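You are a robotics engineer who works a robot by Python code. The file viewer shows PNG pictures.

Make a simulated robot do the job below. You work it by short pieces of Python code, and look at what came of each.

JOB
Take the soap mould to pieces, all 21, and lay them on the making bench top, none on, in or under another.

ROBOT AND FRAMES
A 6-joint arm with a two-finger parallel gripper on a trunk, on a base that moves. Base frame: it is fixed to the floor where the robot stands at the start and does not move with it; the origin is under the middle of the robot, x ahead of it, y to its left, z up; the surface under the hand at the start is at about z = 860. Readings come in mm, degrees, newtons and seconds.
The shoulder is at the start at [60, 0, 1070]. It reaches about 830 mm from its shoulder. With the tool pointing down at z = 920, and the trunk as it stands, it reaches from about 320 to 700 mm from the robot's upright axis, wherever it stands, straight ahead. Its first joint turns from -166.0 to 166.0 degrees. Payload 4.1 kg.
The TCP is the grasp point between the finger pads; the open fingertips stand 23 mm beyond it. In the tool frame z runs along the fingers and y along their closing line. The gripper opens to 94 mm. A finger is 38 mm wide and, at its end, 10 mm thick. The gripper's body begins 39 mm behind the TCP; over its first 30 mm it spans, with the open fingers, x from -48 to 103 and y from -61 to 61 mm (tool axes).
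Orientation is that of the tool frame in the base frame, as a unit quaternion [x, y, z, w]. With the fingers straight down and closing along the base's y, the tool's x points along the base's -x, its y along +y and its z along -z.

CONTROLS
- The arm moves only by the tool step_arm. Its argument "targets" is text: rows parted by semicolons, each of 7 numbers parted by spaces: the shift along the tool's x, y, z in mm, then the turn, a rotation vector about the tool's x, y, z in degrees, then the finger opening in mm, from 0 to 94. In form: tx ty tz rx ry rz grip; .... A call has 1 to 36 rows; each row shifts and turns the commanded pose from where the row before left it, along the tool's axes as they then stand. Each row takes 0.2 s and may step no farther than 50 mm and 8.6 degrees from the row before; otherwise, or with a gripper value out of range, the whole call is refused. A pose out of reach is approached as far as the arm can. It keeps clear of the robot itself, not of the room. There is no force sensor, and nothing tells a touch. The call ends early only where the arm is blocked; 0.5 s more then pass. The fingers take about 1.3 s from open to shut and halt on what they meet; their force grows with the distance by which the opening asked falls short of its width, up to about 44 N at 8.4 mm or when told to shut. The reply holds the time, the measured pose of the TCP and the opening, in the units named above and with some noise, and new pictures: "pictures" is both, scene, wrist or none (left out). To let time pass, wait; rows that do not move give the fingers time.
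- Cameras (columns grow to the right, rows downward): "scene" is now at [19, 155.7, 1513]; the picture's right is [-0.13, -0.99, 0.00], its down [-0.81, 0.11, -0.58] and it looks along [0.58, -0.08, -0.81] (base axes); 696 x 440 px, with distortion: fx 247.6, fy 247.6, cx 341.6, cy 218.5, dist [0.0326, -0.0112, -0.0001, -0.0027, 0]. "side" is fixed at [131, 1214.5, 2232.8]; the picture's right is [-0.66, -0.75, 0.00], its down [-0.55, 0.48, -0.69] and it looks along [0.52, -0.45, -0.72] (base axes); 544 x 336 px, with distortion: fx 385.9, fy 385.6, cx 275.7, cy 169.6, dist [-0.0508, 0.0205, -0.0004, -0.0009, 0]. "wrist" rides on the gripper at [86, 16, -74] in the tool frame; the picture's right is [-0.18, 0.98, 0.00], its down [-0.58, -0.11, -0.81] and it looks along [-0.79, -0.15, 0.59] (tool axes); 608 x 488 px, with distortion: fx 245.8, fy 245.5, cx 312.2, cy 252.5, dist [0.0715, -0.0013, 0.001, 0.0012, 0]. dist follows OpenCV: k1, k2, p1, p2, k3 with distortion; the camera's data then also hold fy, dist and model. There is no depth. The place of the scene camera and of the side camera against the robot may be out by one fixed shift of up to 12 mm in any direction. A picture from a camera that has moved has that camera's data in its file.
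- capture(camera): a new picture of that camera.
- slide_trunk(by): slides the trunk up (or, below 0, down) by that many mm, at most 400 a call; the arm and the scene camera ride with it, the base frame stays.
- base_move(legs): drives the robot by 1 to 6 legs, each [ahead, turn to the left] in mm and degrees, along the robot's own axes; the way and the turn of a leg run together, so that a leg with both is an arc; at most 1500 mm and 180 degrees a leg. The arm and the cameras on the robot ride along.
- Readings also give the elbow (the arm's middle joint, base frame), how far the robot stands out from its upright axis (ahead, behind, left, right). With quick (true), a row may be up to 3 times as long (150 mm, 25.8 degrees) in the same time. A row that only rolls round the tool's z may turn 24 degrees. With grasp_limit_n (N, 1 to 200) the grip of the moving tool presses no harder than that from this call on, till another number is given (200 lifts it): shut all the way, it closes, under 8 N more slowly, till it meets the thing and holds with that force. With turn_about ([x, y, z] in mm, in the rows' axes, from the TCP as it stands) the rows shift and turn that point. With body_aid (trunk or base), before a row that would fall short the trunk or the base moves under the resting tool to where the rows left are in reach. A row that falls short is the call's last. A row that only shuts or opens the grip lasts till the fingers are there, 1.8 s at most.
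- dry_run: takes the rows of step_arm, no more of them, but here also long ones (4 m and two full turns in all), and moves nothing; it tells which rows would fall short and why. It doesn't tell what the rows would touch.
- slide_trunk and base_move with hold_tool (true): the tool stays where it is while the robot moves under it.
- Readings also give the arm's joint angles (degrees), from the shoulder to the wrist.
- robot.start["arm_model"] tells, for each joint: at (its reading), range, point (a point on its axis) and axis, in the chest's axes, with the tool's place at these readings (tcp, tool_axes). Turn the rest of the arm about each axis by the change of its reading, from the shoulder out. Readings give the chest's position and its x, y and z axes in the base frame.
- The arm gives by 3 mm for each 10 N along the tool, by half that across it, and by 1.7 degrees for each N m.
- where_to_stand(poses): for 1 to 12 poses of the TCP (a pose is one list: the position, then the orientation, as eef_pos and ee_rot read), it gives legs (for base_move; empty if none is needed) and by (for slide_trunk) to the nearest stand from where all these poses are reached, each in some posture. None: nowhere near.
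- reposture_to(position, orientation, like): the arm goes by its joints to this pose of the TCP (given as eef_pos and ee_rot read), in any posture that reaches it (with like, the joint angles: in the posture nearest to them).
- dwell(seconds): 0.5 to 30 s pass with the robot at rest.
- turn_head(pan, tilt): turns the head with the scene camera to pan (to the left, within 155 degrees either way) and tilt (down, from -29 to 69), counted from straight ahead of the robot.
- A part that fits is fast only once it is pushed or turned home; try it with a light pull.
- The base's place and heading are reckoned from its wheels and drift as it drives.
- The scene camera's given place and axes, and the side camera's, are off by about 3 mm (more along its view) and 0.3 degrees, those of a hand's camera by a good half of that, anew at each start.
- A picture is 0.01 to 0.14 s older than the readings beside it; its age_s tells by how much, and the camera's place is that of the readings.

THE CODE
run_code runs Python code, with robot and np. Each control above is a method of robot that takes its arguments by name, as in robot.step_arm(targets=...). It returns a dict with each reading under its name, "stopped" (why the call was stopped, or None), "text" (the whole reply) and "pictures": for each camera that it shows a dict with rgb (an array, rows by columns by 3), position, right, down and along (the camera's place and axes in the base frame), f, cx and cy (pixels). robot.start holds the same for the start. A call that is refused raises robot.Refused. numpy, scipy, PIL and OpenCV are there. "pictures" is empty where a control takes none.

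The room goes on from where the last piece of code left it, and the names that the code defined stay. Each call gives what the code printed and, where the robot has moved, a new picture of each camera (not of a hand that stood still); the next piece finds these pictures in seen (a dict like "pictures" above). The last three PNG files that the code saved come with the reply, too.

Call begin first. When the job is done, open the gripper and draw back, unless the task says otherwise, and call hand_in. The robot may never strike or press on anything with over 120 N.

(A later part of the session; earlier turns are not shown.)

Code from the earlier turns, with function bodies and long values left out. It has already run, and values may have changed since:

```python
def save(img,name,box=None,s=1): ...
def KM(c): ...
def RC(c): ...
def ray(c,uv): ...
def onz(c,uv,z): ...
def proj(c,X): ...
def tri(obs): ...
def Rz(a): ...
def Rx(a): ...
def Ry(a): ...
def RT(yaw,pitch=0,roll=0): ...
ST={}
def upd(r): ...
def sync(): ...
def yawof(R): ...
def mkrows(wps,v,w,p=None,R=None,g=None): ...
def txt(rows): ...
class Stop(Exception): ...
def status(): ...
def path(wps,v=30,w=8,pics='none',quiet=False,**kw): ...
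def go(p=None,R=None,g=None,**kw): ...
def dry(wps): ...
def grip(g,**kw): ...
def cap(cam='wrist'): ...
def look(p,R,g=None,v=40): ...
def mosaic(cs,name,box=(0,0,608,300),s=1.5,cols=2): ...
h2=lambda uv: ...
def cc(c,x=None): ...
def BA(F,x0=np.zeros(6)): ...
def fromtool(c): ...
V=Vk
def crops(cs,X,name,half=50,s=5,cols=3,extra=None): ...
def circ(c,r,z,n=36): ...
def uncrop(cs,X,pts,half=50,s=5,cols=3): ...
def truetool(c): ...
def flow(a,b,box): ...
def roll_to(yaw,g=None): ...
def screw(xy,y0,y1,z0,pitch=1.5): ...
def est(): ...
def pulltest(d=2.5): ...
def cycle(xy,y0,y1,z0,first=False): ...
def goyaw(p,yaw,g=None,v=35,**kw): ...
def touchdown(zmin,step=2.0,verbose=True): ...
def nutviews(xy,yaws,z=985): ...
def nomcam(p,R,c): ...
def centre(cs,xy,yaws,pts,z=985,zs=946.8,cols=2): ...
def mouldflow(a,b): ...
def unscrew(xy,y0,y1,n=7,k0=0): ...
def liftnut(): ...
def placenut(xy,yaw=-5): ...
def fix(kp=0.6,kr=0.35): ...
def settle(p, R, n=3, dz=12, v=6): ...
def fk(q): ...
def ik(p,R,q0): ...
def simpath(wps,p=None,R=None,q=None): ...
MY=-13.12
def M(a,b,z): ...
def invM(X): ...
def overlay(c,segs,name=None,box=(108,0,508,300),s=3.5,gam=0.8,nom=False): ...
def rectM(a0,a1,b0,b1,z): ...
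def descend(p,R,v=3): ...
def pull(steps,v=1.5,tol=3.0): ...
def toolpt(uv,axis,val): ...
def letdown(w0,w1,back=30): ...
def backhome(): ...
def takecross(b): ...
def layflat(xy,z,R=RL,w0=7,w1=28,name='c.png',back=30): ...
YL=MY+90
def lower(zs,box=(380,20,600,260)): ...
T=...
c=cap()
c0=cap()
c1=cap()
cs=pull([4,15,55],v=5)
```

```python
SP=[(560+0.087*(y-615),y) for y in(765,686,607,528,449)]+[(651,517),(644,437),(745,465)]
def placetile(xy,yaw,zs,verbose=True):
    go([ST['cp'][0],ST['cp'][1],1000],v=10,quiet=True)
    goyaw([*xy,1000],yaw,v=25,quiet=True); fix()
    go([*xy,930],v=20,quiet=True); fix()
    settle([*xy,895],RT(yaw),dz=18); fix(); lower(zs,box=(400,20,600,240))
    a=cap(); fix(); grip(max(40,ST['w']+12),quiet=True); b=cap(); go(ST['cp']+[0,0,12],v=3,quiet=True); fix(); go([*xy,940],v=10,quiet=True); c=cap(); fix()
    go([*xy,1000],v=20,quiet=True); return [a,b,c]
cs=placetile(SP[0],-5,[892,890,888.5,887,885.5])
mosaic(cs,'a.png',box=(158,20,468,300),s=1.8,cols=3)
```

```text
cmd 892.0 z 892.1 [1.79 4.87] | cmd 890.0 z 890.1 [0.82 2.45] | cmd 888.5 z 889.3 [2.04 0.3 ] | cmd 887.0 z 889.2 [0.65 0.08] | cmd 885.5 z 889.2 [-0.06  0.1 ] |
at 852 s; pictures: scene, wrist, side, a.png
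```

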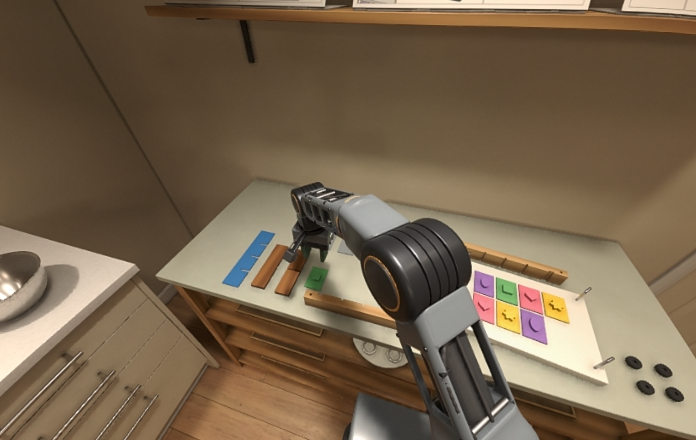

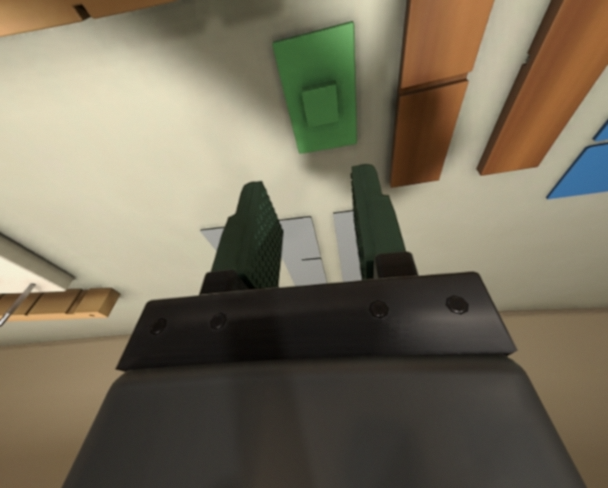

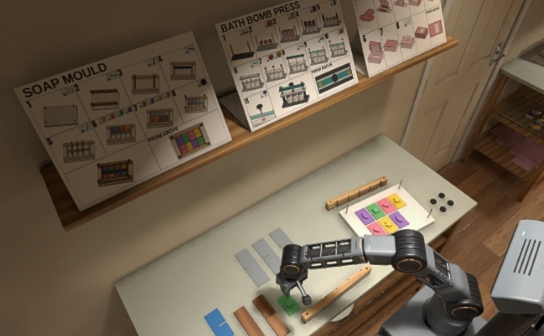

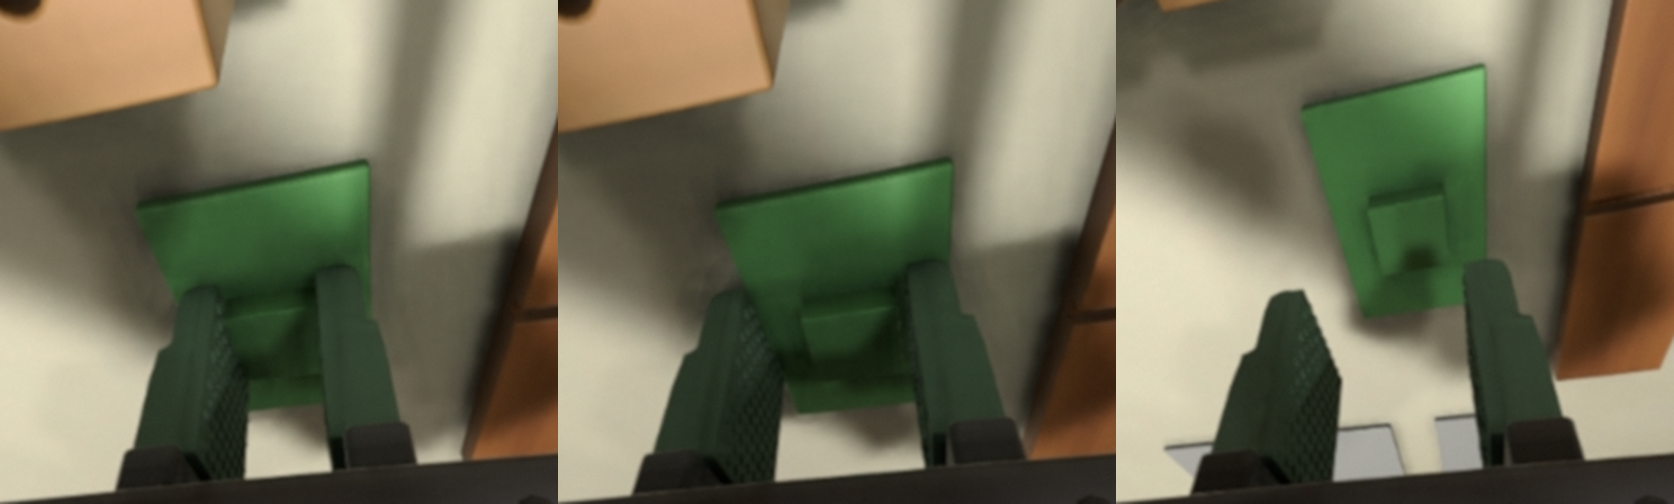

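```python
def picktile(a,b,yaw,wexp,op=44):
    goyaw(M(a,b,1000),yaw,op,quiet=True); fix()
    go(M(a,b,960),v=15,quiet=True); fix()
    settle(M(a,b,920),RT(yaw),dz=21); fix(); go(M(a,b,915),v=1.5)
    c0=cap(); grip(0,grasp_limit_n=20,quiet=True); c1=cap(); w=ST['w']
    if abs(w-wexp)>4: mosaic([c0,c1],'a.png',box=(158,20,468,300),s=2.2); raise Stop('width %.1f'%w)
    go(ST['cp']+[0,0,5],v=2,quiet=True); go(ST['cp']+[0,0,20],v=5,quiet=True); robot.dwell(seconds=0.5); c2=cap(); print('w',w,ST['w'],flow(c1,c2,(262,130,352,170)))
    if abs(ST['w']-w)>1.5: mosaic([c0,c1,c2],'a.png',box=(158,20,468,300),s=1.8,cols=3); raise Stop('slipped')
    return [c0,c1,c2]
ZS=[892,890,888.2]
cs=picktile(-42,-29,MY,22)
cs+=placetile(SP[1],-5,ZS)
mosaic(cs,'a.png',box=(158,20,468,300),s=1.7,cols=3)
cs=picktile(-41,88.3,MY,30,46)
mosaic(cs,'b.png',box=(158,20,468,300),s=1.7,cols=3)
```

```text
p [526.  174.3 916.6] yaw -13.2 w 44.1 | err [ 0.24 -0.37  1.6 ] rot [-0.1  -0.06  0.04] | q [28.7, 29.8, 0.0, 109.1, 0.1, 41.0, -19.7]
w 21.2 21.0 (array([0.73, 0.06]), 0.995)
cmd 892.0 z 891.6 [1.9 5.1] | cmd 890.0 z 889.5 [0.43 2.14] | cmd 888.2 z 888.9 [0.24 0.76] | 
p [552.1 288.6 914.7] yaw -13.2 w 46.1 | err [-1.26 -0.08 -0.3 ] rot [-0.01  0.11  0.05] | q [13.1, 26.8, 0.0, 114.5, -0.1, 38.7, -4.0]
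w 28.8 28.6 (array([ 0.19, -0.41]), 0.998)
at 894 s; pictures: scene, wrist, side, a.png, b.png
```

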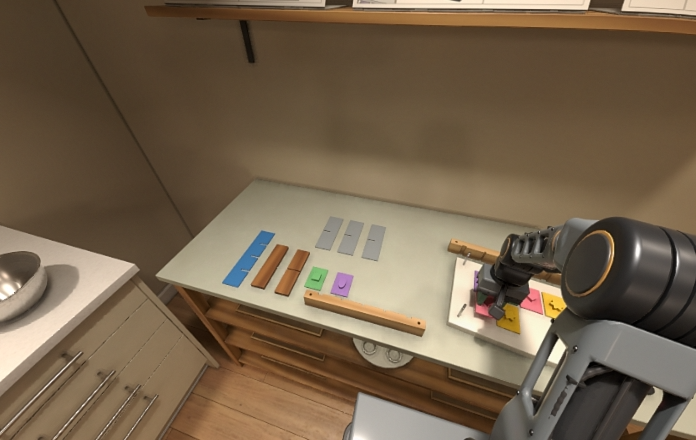

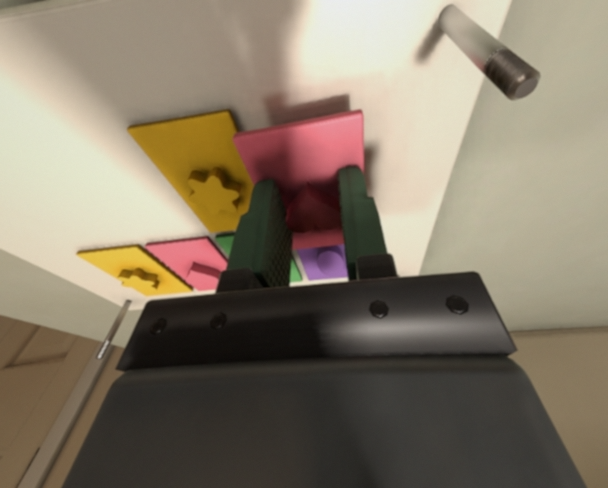

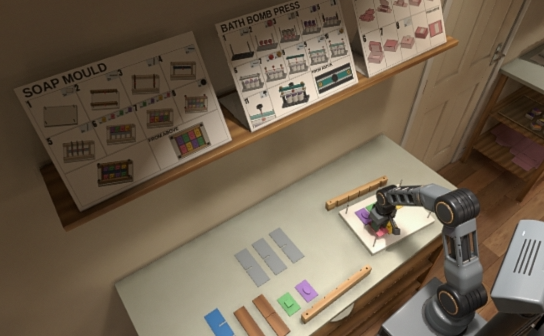

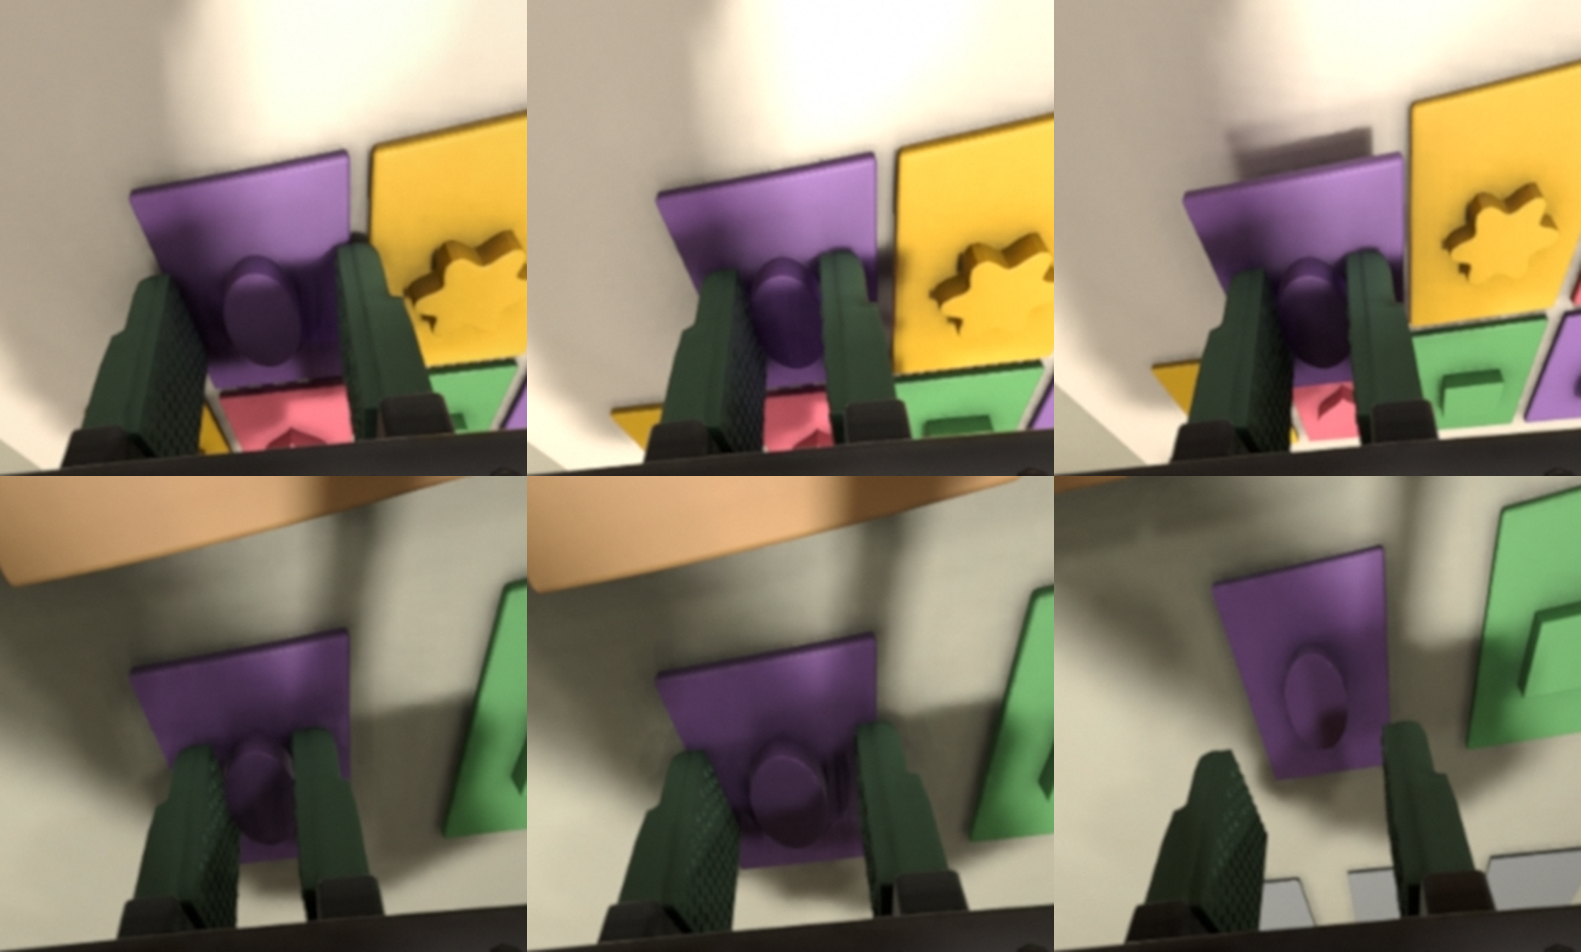

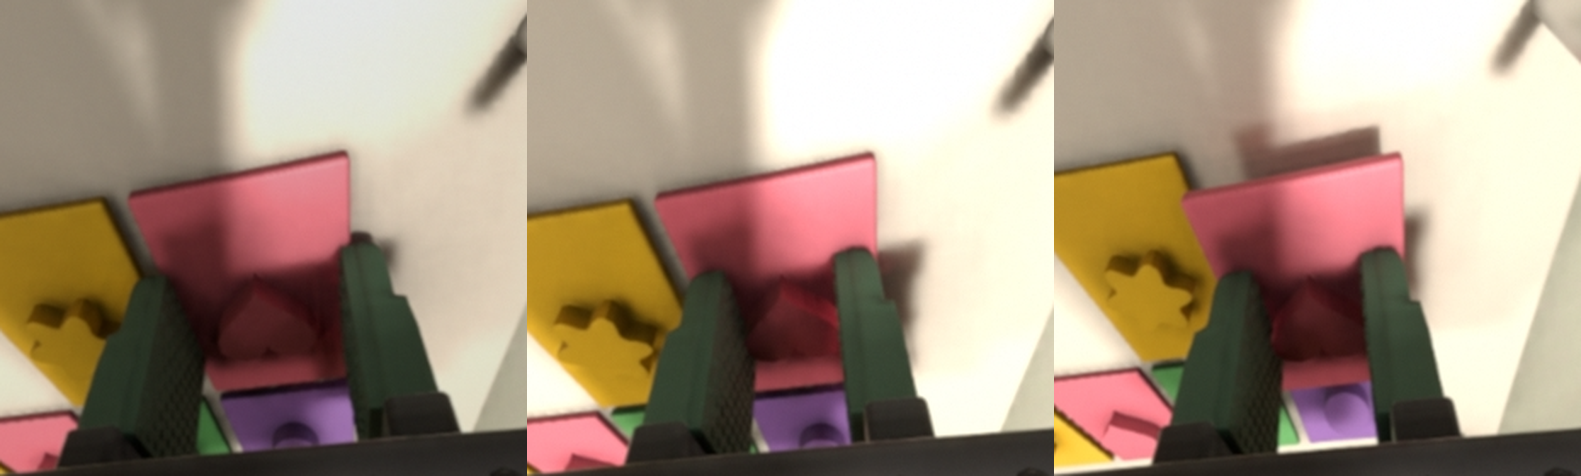

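```python
cs=placetile(SP[2],-5,ZS)
mosaic(cs,'a.png',box=(158,20,468,300),s=1.7,cols=3)
cs=picktile(-41.7,29,YL,27,44)
mosaic(cs,'b.png',box=(158,20,468,300),s=1.7,cols=3)
```

```text
cmd 892.0 z 891.6 [1.83 4.14] | cmd 890.0 z 891.0 [1.01 2.38] | cmd 888.2 z 889.1 [2.07 1.08] | 
p [539.6 229.8 913.5] yaw 76.9 w 43.6 | err [ 0.38 -1.29 -1.5 ] rot [-0.06 -0.05 -0.  ] | q [21.3, 27.9, 0.0, 112.7, 0.0, 39.3, -102.3]
w 26.6 26.6 (array([ 2.24, -4.98]), 0.841)
at 921 s; pictures: scene, wrist, side, a.png, b.png
```

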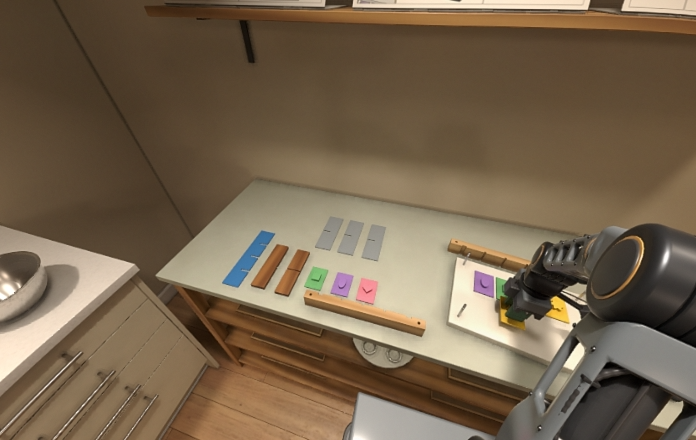

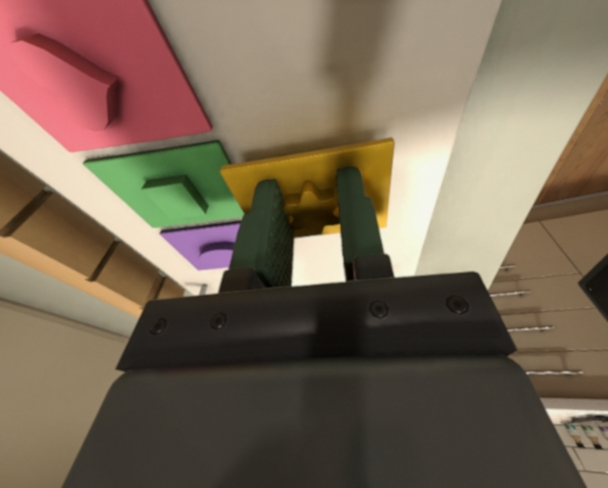

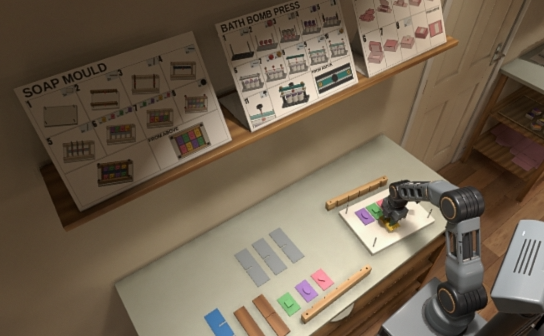

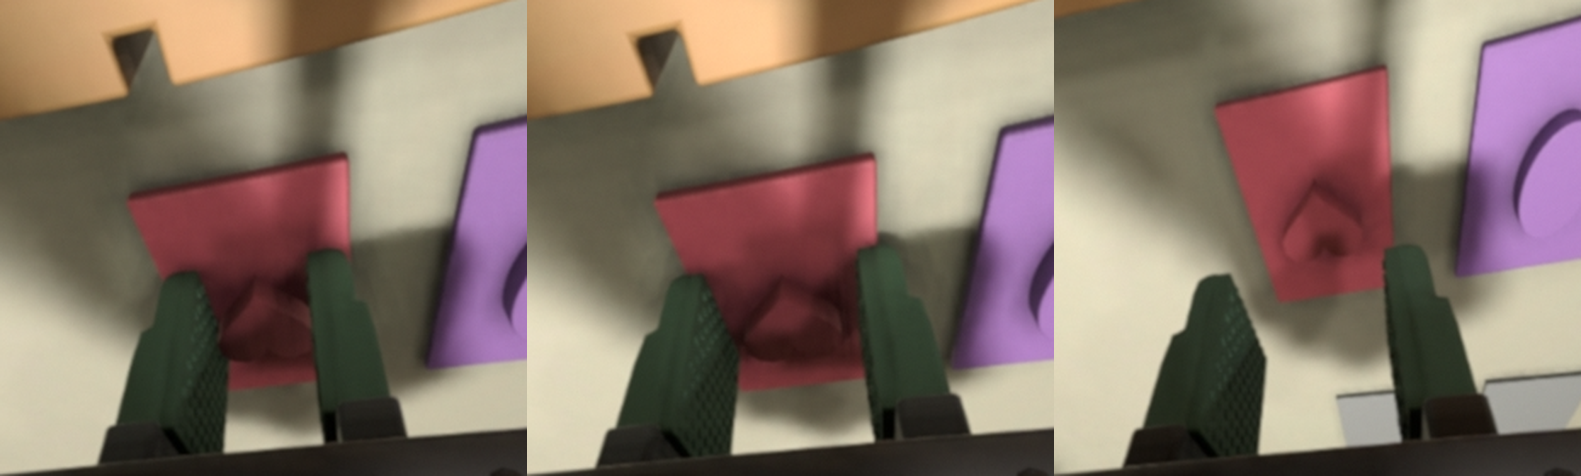

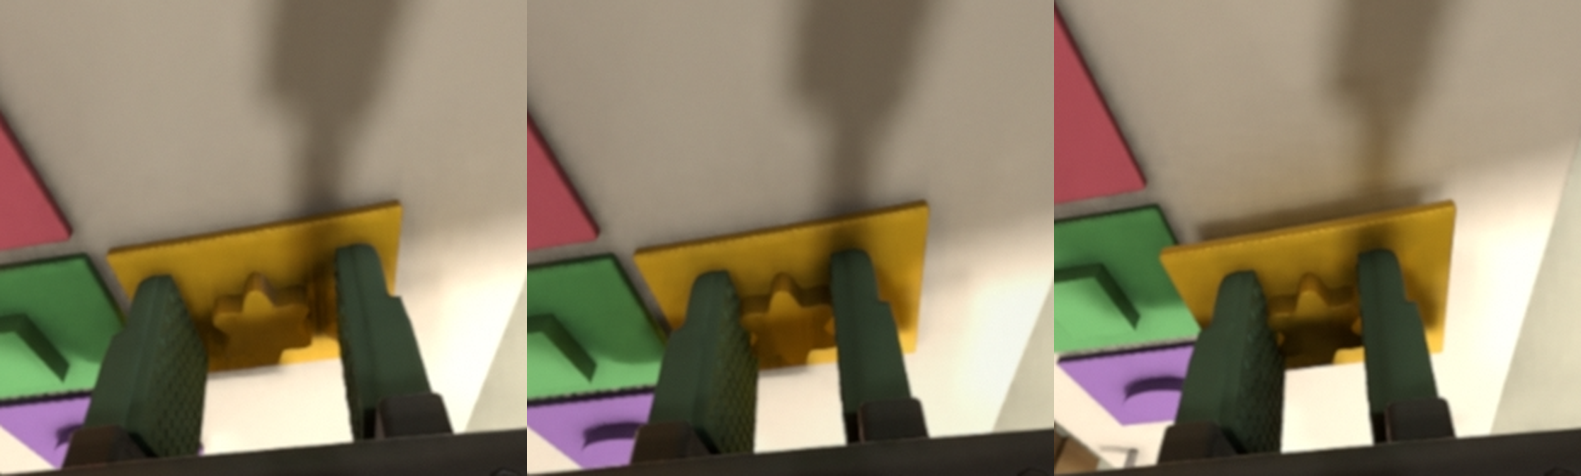

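```python
cs=placetile(SP[3],85,ZS)
mosaic(cs,'a.png',box=(158,20,468,300),s=1.5,cols=3)
cs=picktile(42,88.3,MY,22); cs+=placetile(SP[4],-5,ZS)
mosaic(cs,'b.png',box=(158,20,468,300),s=1.5,cols=3)
cs=picktile(42,29.2,MY,24); cs+=placetile(SP[7],-5,ZS)
mosaic(cs,'c.png',box=(158,20,468,300),s=1.5,cols=3)
```

```text
cmd 892.0 z 893.2 [0.44 2.05] | cmd 890.0 z 890.7 [2.5  5.82] | cmd 888.2 z 889.5 [0.93 2.28] | 
p [634.3 269.  916.2] yaw -13.2 w 43.5 | err [ 0.11 -0.84  1.2 ] rot [-0.02 -0.08  0.04] | q [12.6, 38.3, 0.0, 94.1, 0.0, 47.6, -3.4]
w 20.9 20.9 (array([-0.15, -0.06]), 0.999)
cmd 892.0 z 891.9 [2.17 2.76] | cmd 890.0 z 890.3 [1.04 2.7 ] | cmd 888.2 z 890.0 [0.17 0.46] | 
p [621.1 212.8 914.6] yaw -13.1 w 44.1 | err [ 0.32  0.52 -0.4 ] rot [-0.01  0.   -0.01] | q [19.2, 39.5, 0.0, 92.1, -0.1, 48.5, -10.3]
w 24.1 24.1 (array([ 0.62, -0.26]), 0.998)
cmd 892.0 z 891.7 [1.15 6.44] | cmd 890.0 z 890.4 [1.19 4.05] | cmd 888.2 z 888.2 [0.81 3.2 ] |
at 988 s; pictures: scene, wrist, side, a.png, b.png, c.png
```

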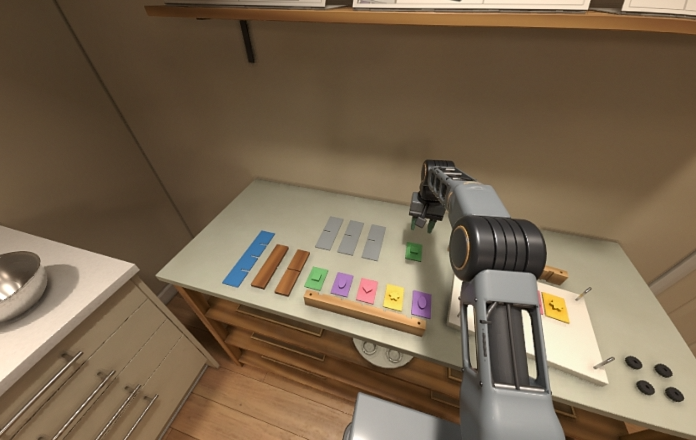

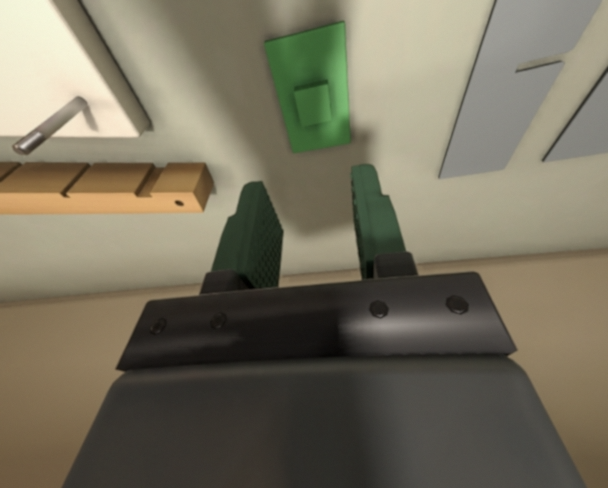

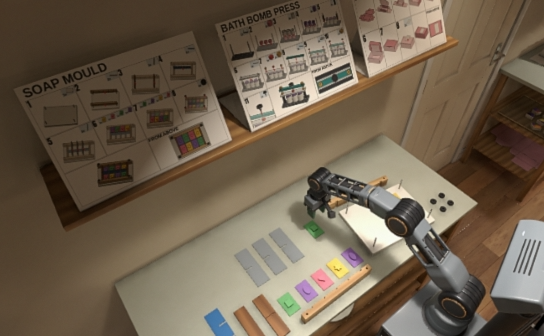

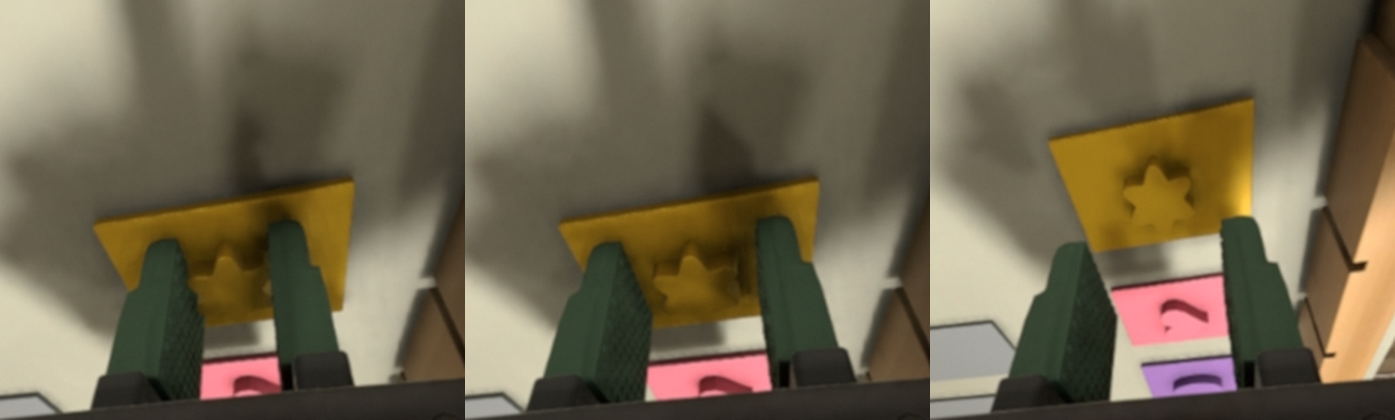

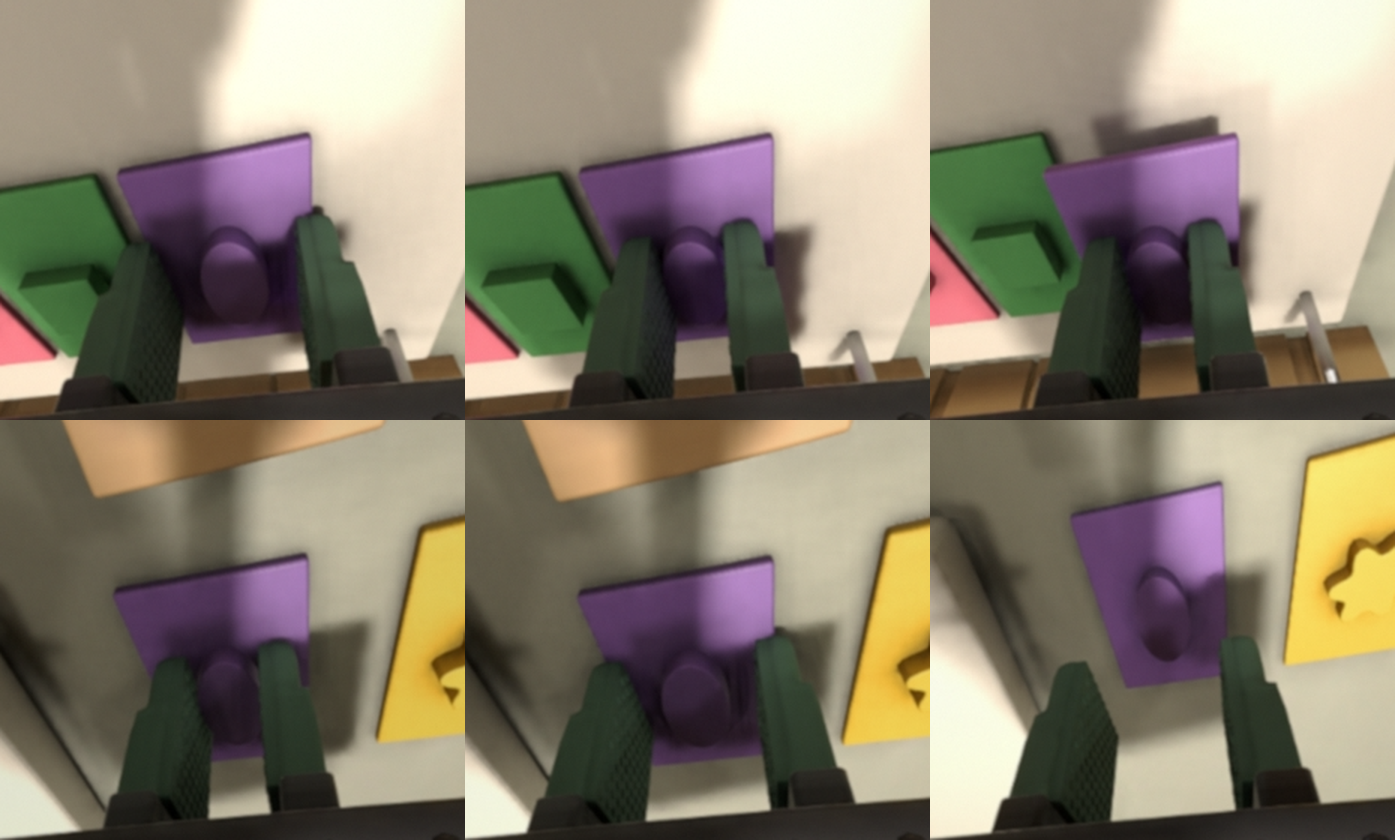

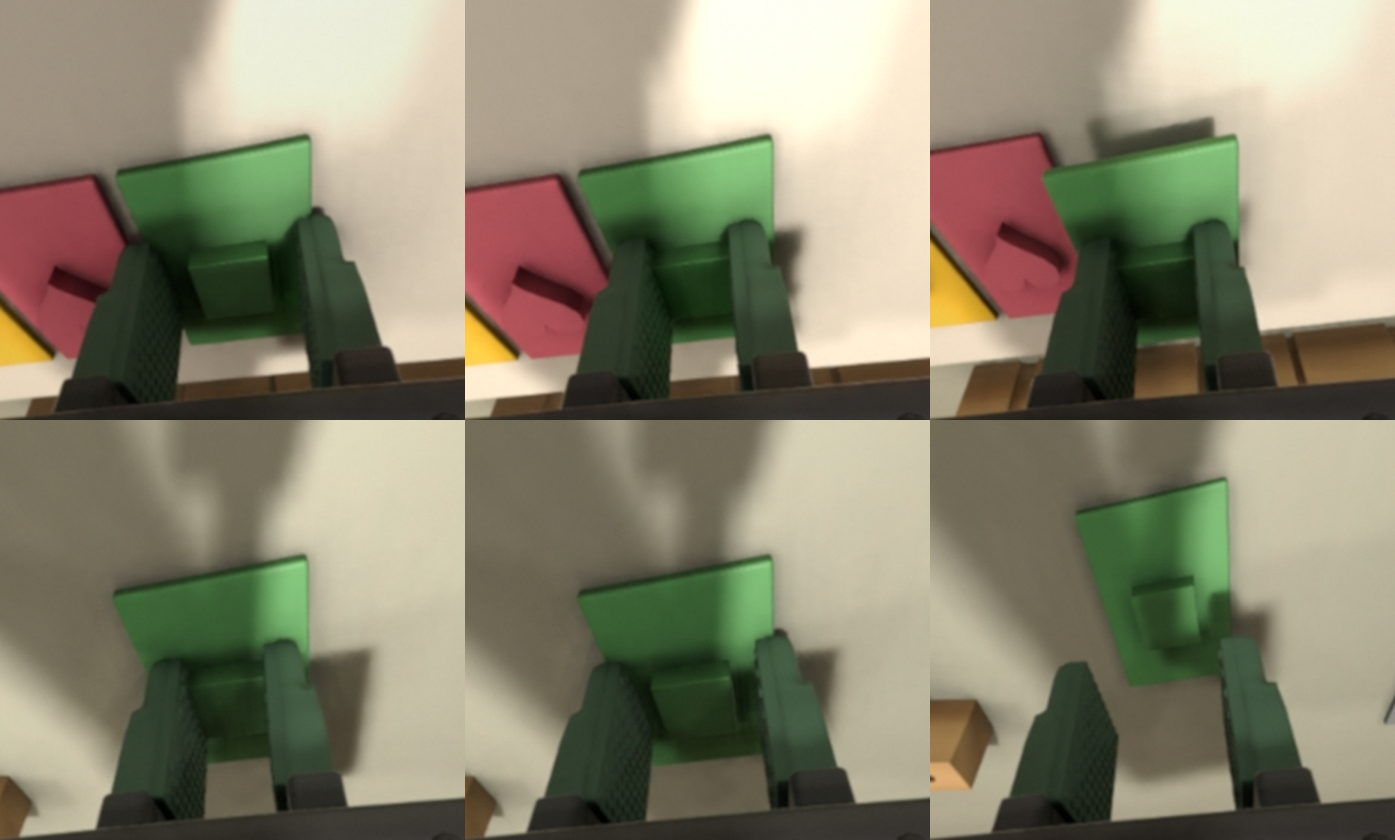

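```python
cs=picktile(43,-29,MY,30,46); cs+=placetile((644,440),-5,ZS)
mosaic(cs,'a.png',box=(158,20,468,300),s=1.5,cols=3)
cs=picktile(42,-88.3,YL,27); cs+=placetile((651,521),85,ZS)
mosaic(cs,'b.png',box=(158,20,468,300),s=1.5,cols=3)
```

```text
p [607.6 155.1 914.3] yaw -13.0 w 46.1 | err [-0.94 -0.28 -0.7 ] rot [ 0.01 -0.08 -0.11] | q [25.6, 41.6, 0.0, 88.2, 0.1, 50.1, -16.7]
w 29.0 29.0 (array([-2.04, -8.81]), 0.98)
cmd 892.0 z 895.2 [ 0.35 -0.19] | cmd 890.0 z 894.4 [ 0.33 -0.1 ] | cmd 888.2 z 894.3 [0.65 1.09] | 
p [594.   96.5 915. ] yaw 76.9 w 43.6 | err [-0.11 -1.35 -0.  ] rot [ 0.08 -0.   -0.02] | q [31.7, 44.5, 0.0, 82.6, 0.1, 52.7, -112.8]
w 26.6 26.6 (array([-1.51, -4.89]), 0.742)
cmd 892.0 z 892.1 [3.49 5.64] | cmd 890.0 z 889.9 [1.66 0.86] | cmd 888.2 z 889.8 [0.52 0.77] |
at 1042 s; pictures: scene, wrist, side, a.png, b.png
```

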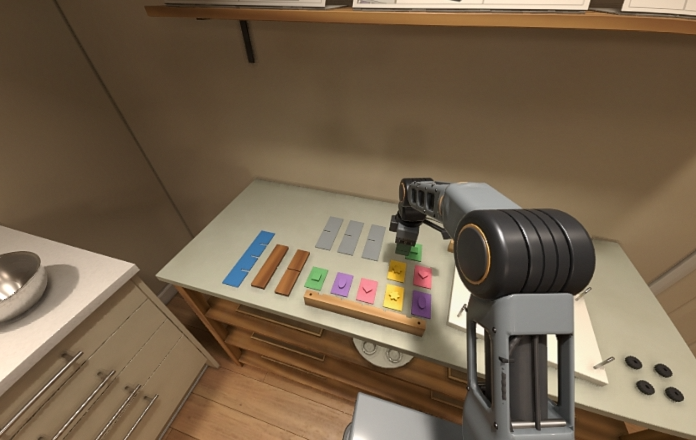

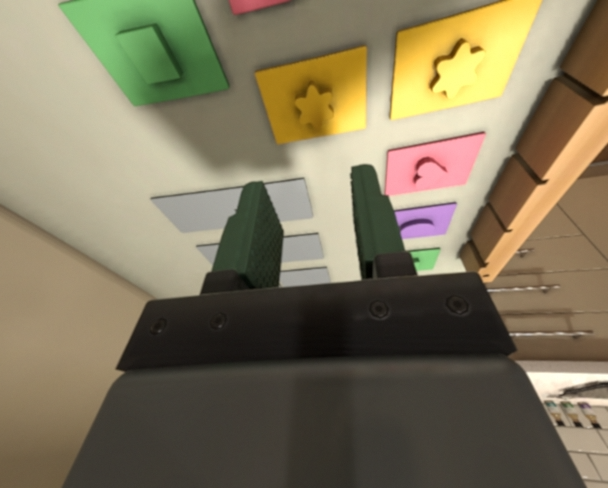

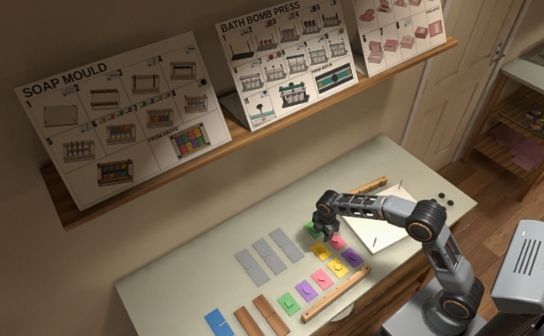

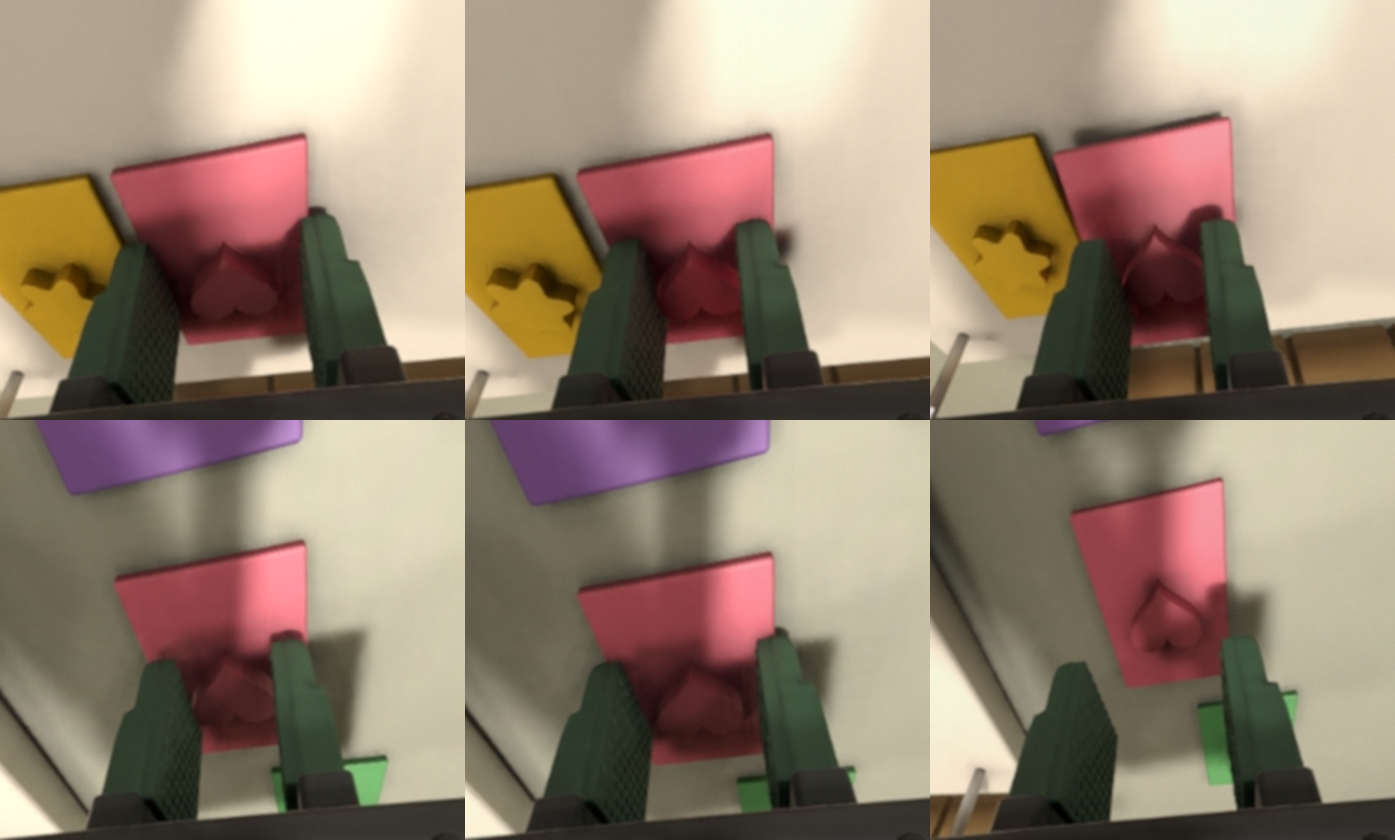

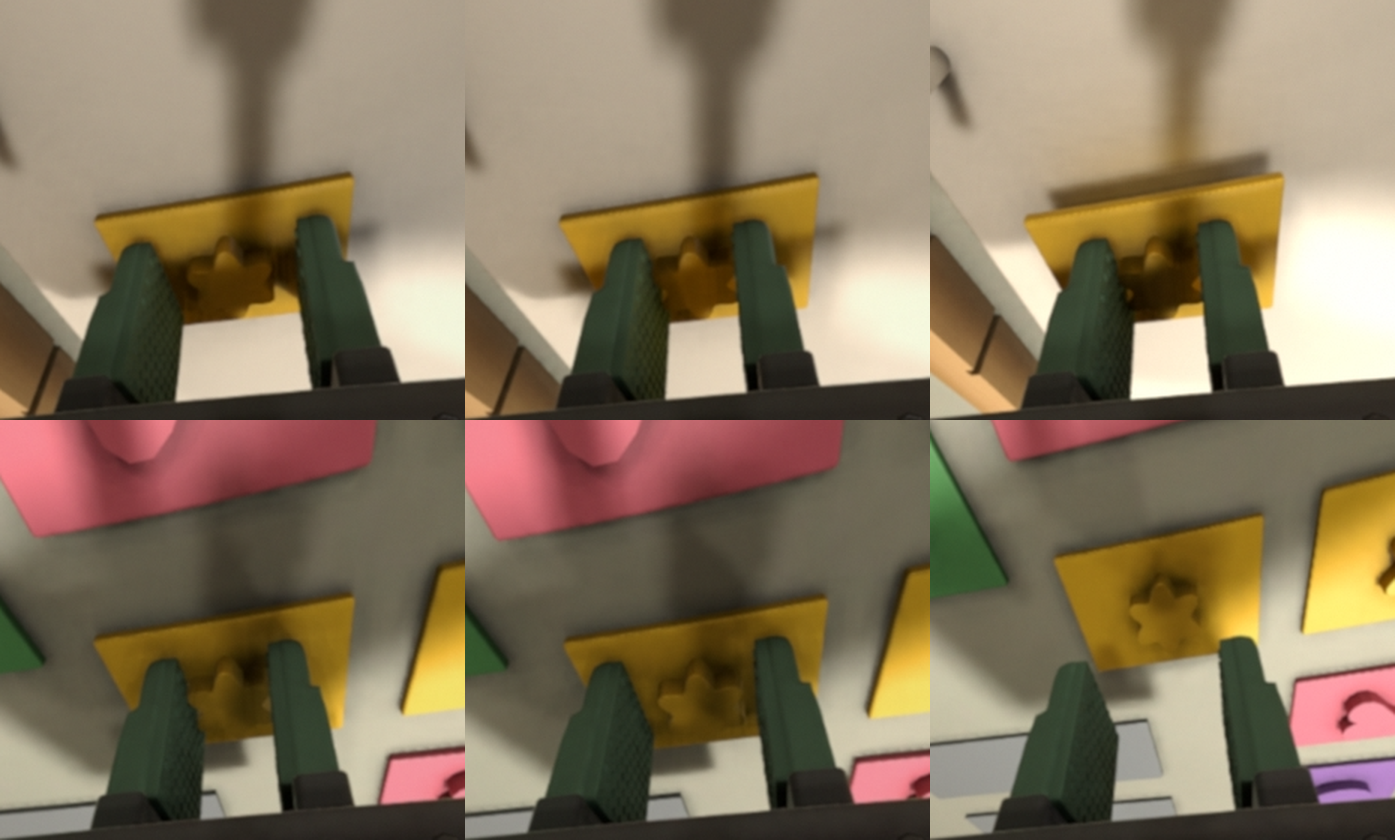

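```python
goyaw([600,560,1080],-5,94,quiet=True); fix()
ov=[]
for p,y in (([600,850,1090],10),([640,600,1110],-5),([600,190,1100],-13),([480,-30,1050],-20)):
    go(p,RT(y,22),v=30,quiet=True); robot.dwell(seconds=0.5); fix(); ov.append(cap())
mosaic(ov[:2],'a.png',s=2,cols=1); mosaic(ov[2:],'b.png',s=2,cols=1)
go([430,100,1140],RT(-20),v=30,quiet=True); ST['yaw']=-20
goyaw([330,120,1160],-45)
robot.dwell(seconds=3)
r=robot.turn_head(pan=5,tilt=50); s=r['pictures']['scene']; save(s,'c.png',(130,110,696,400),2.8)
```

```text
p [ 331.8  120.8 1158.7] yaw -44.9 w 93.9 | err [ 1.8  0.8 -1.3] rot [-0.15 -0.06 -0.08] | q [55.4, -6.3, 0.0, 110.6, 0.1, 75.6, -14.5]
at 1063 s; pictures: scene, wrist, side, a.png, b.png, c.png
```

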